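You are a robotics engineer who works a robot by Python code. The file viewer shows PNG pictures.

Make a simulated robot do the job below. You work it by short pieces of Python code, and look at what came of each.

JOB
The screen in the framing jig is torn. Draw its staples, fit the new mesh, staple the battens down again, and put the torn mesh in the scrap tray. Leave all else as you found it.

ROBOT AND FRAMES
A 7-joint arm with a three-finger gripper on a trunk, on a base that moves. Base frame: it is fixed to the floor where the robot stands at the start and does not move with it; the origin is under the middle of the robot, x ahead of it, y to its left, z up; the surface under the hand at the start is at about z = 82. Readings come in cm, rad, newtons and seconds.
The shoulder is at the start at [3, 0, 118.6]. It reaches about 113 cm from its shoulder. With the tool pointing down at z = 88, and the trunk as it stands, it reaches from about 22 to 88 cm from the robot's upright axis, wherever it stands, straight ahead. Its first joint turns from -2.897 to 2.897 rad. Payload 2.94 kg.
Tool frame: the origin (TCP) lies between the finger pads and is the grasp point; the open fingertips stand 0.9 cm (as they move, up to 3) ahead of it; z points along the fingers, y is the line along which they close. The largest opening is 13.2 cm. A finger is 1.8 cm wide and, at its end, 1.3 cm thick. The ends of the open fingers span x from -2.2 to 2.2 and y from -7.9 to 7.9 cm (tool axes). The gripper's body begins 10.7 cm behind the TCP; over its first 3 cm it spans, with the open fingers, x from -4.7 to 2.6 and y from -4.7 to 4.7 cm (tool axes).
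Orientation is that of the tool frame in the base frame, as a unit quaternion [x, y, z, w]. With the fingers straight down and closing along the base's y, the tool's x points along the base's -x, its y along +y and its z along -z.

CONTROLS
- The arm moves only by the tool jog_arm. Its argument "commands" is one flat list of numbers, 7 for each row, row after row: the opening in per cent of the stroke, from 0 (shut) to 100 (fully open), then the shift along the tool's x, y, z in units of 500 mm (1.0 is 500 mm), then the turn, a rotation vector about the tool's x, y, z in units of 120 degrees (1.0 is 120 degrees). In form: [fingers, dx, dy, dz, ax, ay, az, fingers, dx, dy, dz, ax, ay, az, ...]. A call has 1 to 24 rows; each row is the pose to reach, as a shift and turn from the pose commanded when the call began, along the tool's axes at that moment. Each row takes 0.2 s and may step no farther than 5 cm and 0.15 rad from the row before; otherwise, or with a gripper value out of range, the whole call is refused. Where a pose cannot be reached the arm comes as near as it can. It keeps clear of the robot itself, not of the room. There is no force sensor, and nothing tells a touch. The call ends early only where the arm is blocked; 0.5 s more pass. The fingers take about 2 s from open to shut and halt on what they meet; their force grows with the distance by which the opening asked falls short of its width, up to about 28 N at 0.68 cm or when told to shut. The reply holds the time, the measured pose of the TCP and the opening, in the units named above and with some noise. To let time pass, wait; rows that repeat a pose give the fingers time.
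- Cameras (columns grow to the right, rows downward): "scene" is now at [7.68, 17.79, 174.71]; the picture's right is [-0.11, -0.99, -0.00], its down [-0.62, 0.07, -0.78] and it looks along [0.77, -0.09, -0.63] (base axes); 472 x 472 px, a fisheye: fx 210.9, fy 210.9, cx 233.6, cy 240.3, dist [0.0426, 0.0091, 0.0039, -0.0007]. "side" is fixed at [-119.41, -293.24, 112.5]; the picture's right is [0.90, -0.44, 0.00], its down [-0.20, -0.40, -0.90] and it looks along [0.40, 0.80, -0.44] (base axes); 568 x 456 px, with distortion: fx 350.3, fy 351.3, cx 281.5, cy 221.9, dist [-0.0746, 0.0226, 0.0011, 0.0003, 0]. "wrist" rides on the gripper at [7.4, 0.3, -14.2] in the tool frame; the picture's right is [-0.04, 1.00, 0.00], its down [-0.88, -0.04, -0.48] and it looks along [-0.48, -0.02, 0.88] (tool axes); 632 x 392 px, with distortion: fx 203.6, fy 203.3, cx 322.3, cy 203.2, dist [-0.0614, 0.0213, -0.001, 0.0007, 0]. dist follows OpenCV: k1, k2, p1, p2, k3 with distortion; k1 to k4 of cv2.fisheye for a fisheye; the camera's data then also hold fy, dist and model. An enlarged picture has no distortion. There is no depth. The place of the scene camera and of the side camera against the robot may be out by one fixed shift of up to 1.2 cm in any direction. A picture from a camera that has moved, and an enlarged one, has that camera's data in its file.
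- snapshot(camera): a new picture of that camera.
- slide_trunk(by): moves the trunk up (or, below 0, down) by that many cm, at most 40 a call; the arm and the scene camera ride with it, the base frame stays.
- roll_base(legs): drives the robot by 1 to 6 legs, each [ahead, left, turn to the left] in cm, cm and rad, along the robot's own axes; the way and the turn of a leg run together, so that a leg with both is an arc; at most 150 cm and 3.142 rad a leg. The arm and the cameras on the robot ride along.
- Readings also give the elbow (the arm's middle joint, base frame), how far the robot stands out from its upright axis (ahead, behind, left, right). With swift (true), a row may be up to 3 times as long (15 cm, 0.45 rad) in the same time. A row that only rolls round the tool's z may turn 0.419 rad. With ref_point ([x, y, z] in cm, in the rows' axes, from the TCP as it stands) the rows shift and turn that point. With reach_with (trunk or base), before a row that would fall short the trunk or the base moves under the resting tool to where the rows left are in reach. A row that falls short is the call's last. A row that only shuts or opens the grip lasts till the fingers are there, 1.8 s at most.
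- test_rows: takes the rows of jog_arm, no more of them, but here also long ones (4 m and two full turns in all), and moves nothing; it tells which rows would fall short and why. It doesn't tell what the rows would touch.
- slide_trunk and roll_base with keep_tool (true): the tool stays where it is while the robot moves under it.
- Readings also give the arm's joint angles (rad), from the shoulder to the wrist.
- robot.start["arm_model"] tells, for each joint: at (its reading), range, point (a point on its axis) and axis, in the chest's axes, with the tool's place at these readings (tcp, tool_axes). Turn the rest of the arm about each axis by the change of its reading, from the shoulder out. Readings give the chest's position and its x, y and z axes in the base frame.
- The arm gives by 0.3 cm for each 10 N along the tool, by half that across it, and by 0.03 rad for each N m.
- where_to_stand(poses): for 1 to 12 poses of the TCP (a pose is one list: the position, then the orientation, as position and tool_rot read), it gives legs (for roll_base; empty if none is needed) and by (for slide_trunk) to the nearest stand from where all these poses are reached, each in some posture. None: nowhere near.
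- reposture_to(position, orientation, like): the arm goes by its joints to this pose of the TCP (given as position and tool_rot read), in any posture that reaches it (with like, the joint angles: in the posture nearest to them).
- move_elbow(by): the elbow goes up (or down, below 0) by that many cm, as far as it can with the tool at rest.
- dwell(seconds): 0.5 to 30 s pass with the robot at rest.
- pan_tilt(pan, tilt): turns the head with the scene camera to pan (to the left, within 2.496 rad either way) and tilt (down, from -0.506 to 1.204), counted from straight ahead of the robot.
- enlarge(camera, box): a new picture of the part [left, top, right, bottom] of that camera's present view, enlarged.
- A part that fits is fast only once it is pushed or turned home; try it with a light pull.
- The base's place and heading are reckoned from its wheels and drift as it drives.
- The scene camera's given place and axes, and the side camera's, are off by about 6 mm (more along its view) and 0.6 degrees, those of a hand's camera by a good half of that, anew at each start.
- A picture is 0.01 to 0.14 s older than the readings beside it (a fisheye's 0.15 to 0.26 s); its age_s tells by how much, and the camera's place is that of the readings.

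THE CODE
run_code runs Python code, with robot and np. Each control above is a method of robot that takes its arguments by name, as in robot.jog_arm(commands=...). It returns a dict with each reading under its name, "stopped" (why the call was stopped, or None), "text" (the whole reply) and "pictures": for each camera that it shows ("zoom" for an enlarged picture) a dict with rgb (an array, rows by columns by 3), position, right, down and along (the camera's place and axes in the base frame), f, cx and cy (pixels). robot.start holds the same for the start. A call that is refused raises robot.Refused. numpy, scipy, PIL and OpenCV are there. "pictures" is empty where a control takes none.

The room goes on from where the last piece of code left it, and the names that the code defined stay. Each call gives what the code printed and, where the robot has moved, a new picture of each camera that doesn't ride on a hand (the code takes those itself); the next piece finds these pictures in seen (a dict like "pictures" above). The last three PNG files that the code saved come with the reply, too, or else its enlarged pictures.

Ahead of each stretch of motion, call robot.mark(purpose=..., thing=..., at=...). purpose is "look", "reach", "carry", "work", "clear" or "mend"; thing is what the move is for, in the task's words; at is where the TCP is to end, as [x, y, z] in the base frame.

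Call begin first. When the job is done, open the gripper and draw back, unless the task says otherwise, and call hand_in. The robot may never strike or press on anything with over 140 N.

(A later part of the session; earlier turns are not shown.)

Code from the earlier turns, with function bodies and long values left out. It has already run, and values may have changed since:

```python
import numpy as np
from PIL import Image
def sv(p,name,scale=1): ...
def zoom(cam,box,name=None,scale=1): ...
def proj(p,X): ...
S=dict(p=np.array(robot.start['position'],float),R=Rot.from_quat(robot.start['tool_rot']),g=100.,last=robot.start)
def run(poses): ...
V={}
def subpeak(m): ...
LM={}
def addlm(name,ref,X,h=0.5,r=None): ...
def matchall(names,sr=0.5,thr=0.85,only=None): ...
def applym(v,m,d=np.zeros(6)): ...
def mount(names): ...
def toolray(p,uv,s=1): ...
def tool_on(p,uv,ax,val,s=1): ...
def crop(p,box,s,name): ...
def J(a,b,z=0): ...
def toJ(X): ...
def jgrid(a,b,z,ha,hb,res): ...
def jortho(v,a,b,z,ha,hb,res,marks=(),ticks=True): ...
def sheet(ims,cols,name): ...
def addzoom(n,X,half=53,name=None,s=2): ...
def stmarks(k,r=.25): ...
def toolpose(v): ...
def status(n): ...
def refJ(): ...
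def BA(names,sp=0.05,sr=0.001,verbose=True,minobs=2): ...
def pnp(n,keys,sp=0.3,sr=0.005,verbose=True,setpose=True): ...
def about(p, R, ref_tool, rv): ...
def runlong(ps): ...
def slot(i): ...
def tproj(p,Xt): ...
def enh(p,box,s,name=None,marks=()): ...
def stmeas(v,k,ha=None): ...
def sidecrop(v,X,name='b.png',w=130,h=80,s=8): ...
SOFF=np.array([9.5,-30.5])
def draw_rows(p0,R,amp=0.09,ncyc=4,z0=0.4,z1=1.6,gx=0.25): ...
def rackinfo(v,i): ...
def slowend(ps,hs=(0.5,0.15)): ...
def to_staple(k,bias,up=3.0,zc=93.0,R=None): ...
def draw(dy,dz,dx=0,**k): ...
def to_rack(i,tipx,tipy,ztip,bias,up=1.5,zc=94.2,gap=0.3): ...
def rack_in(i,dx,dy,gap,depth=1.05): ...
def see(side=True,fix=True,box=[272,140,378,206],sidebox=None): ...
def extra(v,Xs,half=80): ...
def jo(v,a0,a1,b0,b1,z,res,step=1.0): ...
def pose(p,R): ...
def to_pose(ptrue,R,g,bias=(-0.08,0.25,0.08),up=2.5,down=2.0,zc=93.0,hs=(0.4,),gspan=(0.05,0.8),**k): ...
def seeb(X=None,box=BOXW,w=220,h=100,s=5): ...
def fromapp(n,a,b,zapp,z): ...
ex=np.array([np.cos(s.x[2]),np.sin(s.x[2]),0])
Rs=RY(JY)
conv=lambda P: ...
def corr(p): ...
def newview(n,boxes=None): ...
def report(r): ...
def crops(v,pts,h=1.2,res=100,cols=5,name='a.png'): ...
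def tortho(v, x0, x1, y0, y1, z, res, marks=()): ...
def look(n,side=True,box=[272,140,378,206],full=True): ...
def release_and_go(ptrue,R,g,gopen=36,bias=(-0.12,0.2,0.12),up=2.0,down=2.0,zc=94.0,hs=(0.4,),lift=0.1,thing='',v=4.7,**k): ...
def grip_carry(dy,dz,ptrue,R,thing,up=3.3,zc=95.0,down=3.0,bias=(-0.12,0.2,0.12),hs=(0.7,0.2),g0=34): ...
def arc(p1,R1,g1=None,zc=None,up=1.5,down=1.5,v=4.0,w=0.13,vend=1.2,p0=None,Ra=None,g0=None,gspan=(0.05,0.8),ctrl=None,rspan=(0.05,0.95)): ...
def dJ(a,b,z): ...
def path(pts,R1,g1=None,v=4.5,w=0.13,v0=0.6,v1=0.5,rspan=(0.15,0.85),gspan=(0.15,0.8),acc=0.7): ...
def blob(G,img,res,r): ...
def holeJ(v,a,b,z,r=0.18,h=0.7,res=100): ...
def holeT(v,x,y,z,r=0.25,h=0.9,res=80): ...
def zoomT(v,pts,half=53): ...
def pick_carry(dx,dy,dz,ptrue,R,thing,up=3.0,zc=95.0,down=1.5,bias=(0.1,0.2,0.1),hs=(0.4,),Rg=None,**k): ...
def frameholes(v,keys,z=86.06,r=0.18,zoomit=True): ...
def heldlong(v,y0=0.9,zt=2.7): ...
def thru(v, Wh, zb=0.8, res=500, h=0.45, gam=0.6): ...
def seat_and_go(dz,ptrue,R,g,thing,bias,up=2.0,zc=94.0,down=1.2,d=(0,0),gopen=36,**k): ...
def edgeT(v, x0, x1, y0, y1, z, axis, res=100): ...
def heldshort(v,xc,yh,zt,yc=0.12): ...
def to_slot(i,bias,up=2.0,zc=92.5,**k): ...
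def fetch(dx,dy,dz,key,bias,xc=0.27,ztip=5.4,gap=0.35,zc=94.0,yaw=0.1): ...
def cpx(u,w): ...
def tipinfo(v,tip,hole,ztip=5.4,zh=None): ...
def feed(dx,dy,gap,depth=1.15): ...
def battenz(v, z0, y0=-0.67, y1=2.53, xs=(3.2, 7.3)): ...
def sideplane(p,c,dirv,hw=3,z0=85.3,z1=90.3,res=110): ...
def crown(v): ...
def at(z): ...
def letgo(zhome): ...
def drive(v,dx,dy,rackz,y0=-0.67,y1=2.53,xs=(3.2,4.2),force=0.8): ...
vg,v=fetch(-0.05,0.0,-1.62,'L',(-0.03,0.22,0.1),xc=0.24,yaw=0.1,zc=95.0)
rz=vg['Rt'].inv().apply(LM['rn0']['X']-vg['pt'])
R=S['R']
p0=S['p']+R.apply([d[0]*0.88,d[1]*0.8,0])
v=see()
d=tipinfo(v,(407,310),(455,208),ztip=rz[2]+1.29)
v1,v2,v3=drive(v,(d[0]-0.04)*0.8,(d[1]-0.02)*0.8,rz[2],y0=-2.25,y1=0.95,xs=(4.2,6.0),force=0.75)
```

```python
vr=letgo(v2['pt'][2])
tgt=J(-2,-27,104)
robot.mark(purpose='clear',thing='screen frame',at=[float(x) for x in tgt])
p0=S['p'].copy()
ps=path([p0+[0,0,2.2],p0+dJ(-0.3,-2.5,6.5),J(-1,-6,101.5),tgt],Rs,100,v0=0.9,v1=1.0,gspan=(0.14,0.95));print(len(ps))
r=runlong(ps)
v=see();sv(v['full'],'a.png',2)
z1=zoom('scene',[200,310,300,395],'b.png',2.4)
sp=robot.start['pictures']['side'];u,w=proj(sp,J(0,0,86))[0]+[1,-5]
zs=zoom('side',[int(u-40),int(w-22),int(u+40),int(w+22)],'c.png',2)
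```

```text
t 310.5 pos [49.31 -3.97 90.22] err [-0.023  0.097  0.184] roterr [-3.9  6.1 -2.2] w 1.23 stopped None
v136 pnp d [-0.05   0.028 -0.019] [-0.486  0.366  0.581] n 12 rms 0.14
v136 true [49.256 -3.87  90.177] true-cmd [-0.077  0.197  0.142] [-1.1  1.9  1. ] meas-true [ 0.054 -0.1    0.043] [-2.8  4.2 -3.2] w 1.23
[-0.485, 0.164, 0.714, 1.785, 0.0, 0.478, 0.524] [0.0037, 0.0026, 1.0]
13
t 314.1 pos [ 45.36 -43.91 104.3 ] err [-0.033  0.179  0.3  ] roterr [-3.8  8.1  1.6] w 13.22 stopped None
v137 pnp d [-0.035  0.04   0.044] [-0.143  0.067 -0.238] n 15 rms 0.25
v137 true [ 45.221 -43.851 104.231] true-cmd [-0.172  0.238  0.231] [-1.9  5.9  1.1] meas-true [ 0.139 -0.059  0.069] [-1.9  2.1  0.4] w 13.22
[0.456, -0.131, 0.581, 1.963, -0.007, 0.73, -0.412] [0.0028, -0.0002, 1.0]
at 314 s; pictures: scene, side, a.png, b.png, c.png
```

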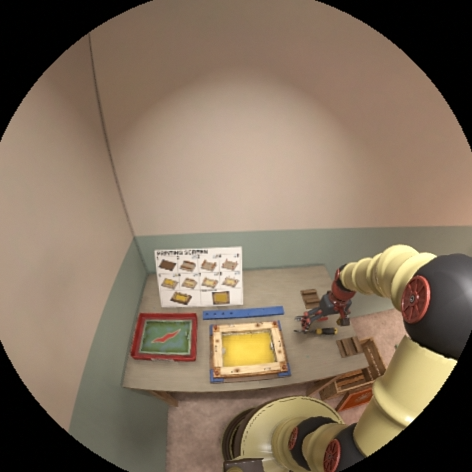

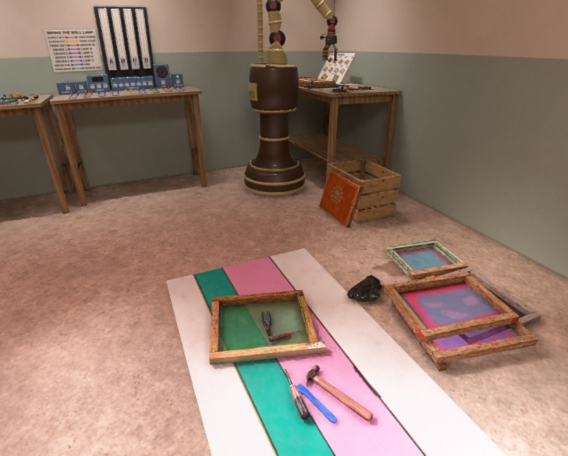

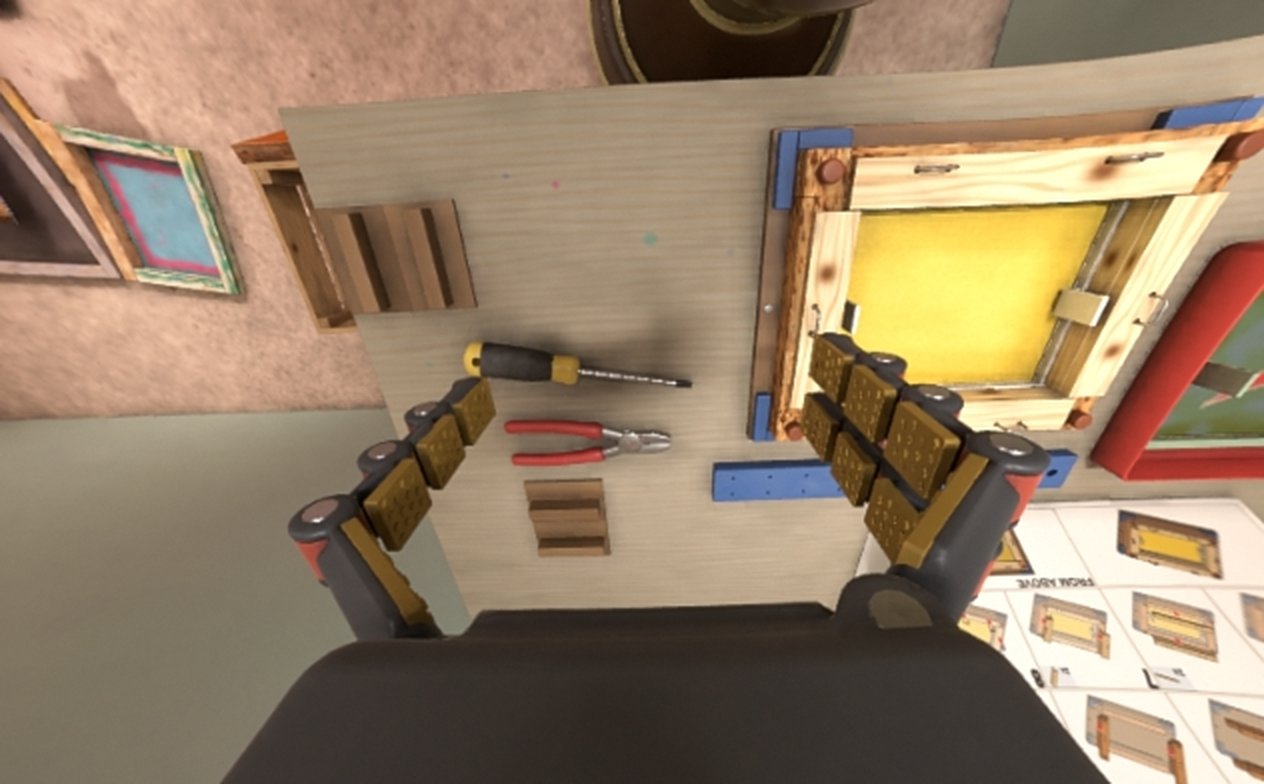

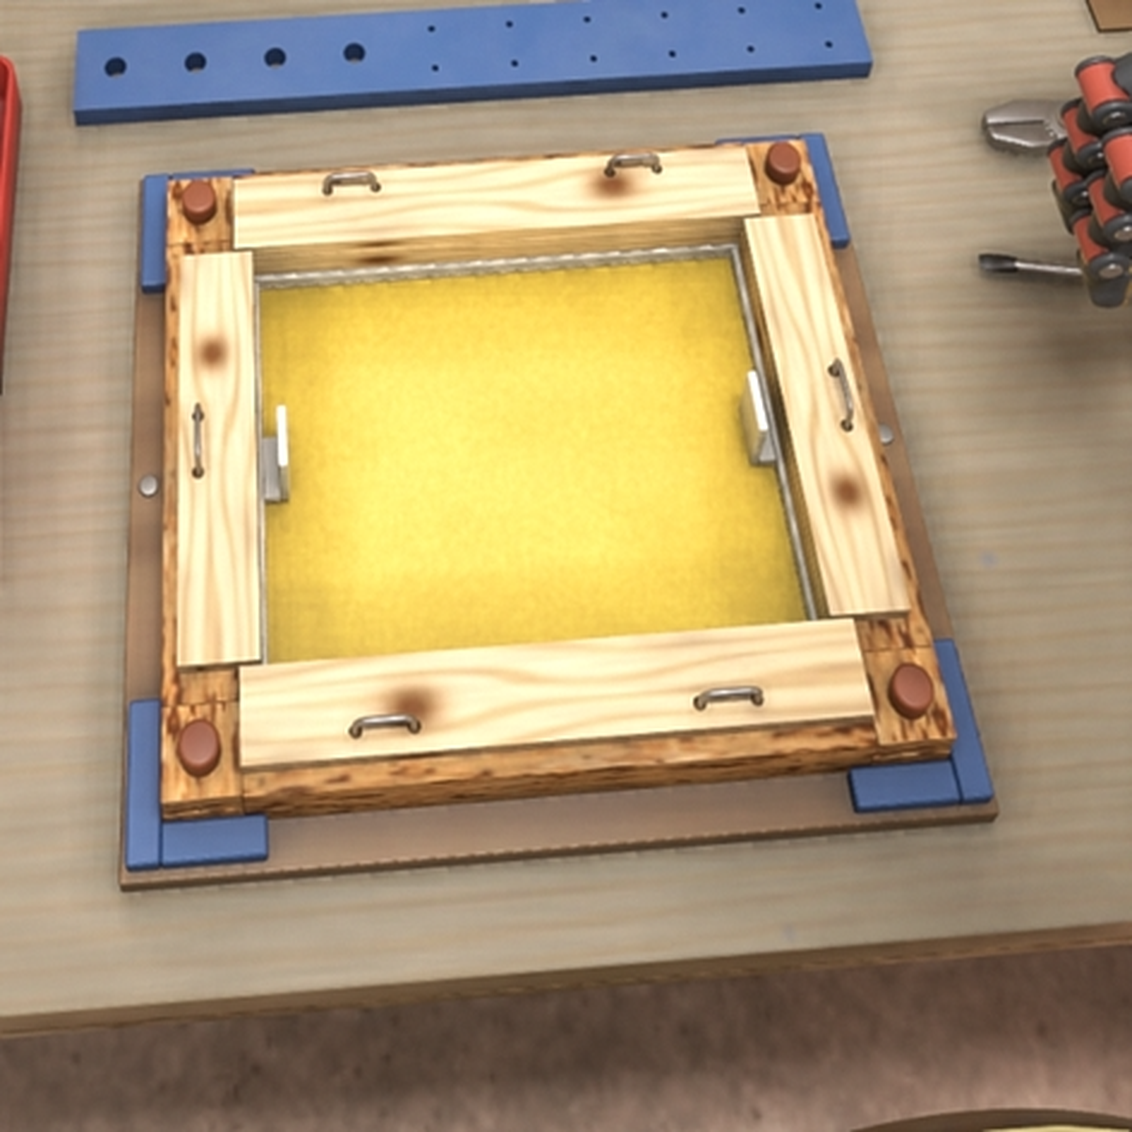

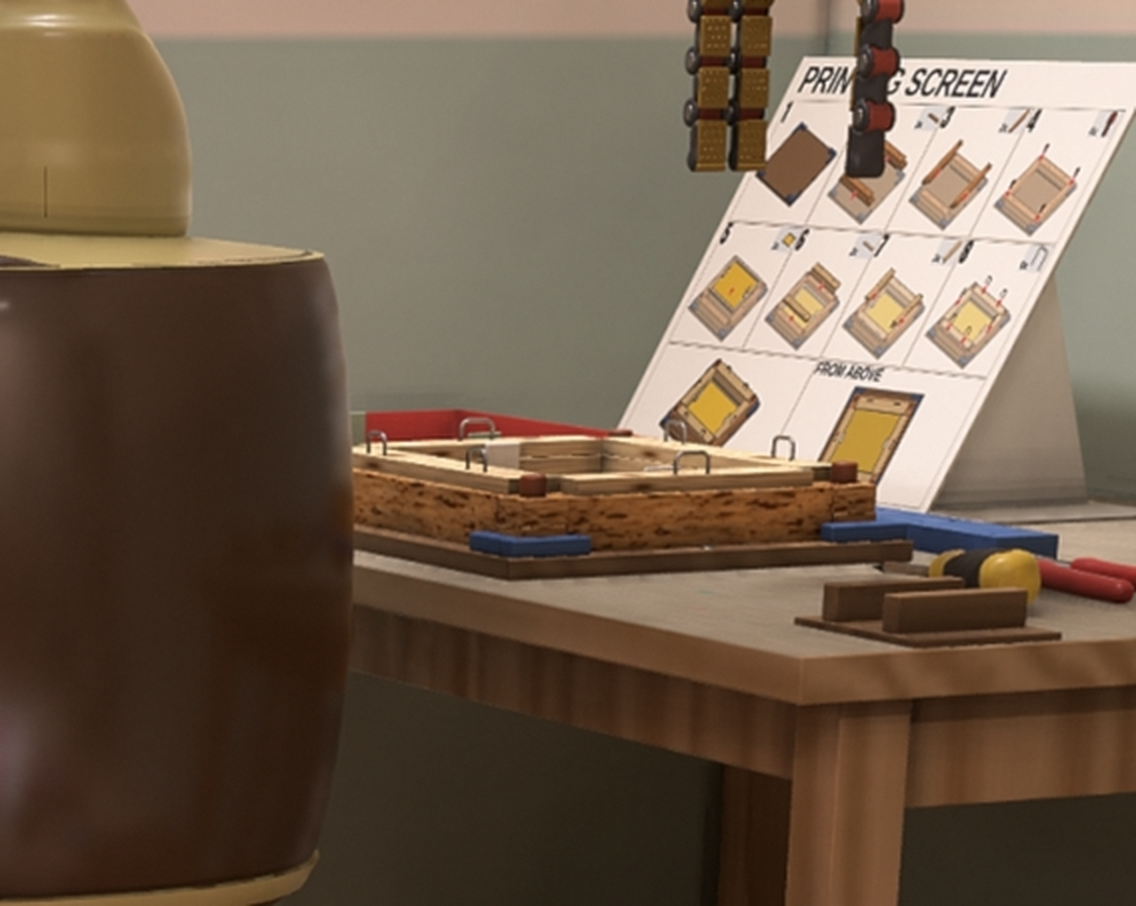

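```python
early=[n for n in V if 'side' in V[n]][:6];print(early,[np.round(toJ(V[n]['cmd']),1).tolist() for n in early])
def cropside(p,X,w=300,h=70,s=4):
    u,ww=proj(p,X)[0]+SOFF*(p['f']/2435);k=p['f']/2435
    return Image.fromarray(np.asarray(p['rgb']).astype(np.uint8)).transform((w*s,h*s),Image.EXTENT,(u-w/2*k,ww-h/2*k,u+w/2*k,ww+h/2*k),Image.BICUBIC)
sheet([cropside(V[early[0]]['side'],J(0,0,86.8)),cropside(V[early[1]]['side'],J(0,0,86.8)),cropside(zs,J(0,0,86.8))],1,'a.png')
zoom('scene',[120,240,380,395],'b.png',2.6)
a=Image.fromarray(np.asarray(robot.start['pictures']['side']['rgb']).astype(np.uint8));b=Image.fromarray(np.asarray(robot.snapshot(camera='side')['pictures']['side']['rgb']).astype(np.uint8))
sheet([a,b],2,'c.png')
```

```text
['v1', 'v2', 'v3', 'v4', 'v5', 'v6'] [[9.1, -5.0, 101.0], [11.2, -6.4, 96.0], [10.7, -6.7, 90.5], [10.7, -6.7, 90.0], [10.7, -6.7, 91.0], [10.7, -6.7, 90.8]]
at 314 s; pictures: a.png, b.png, c.png
```

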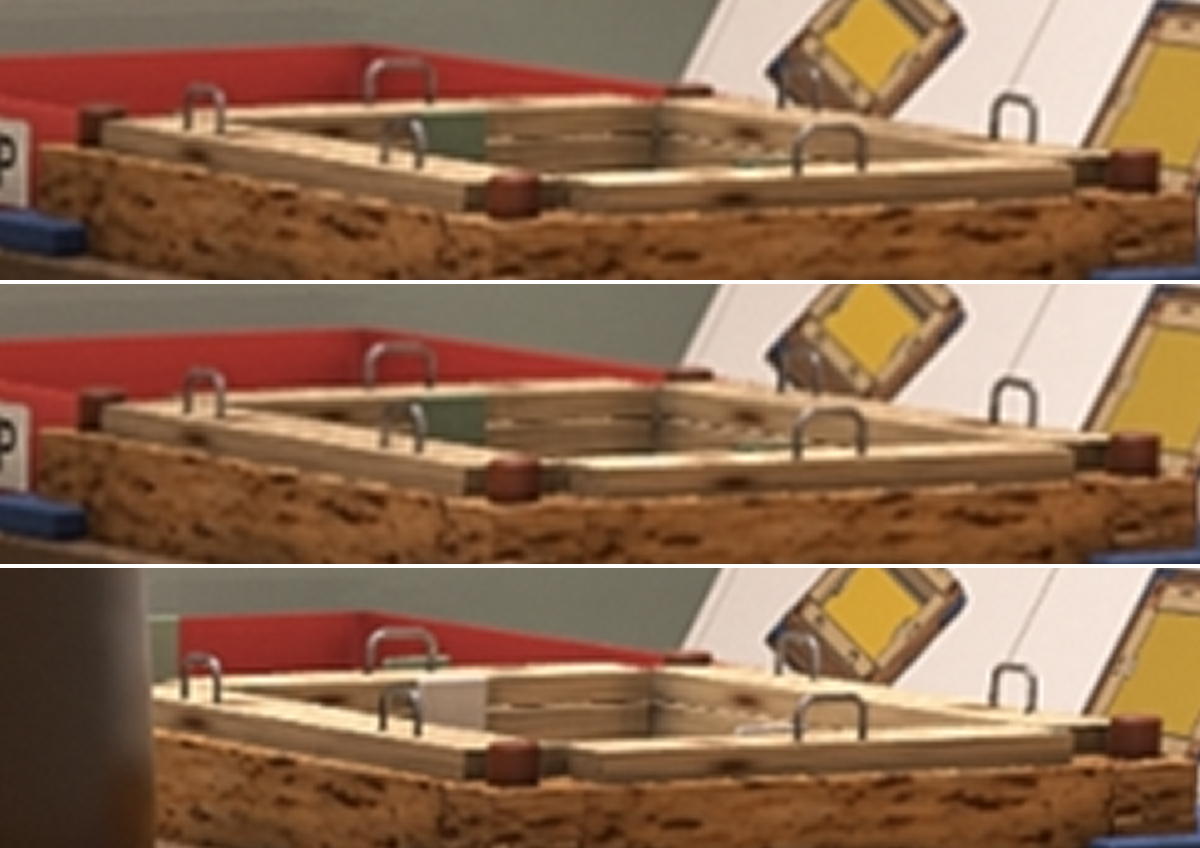

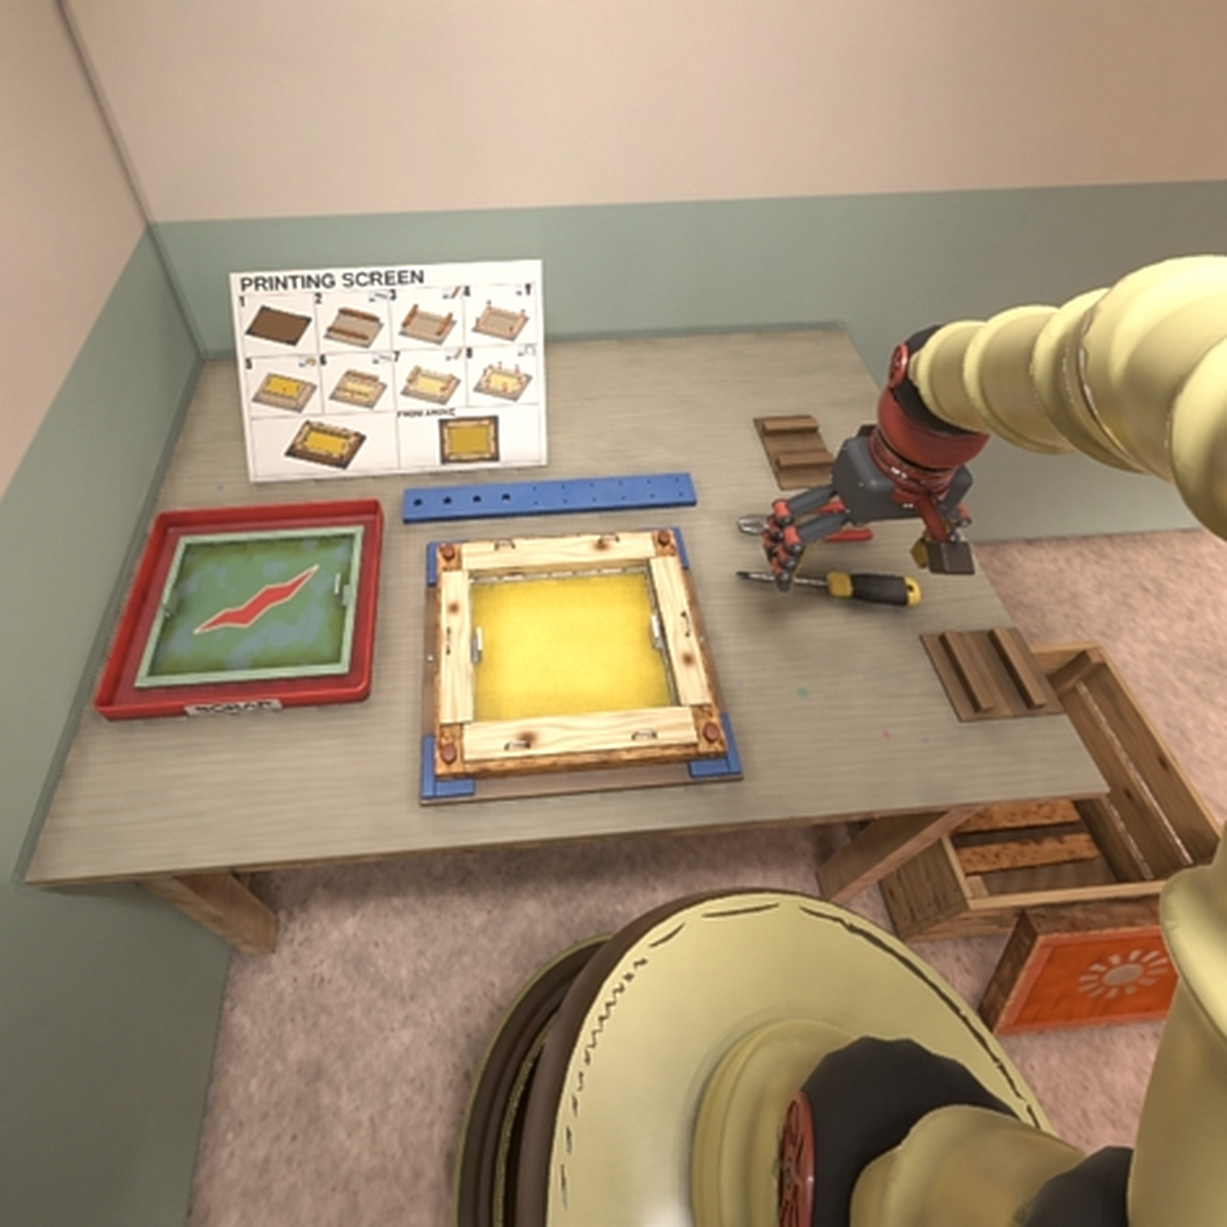

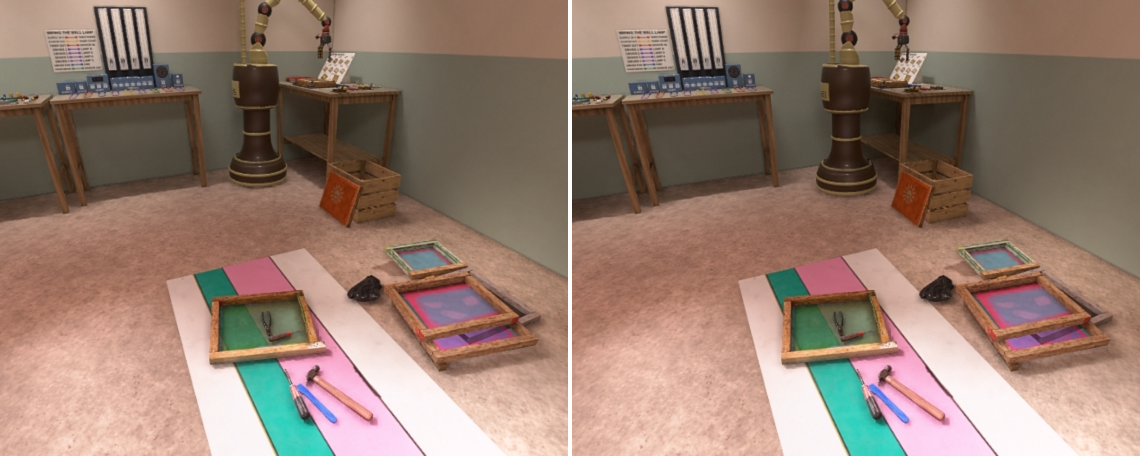

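Request:
hand_in()

```text
Handed in.
```

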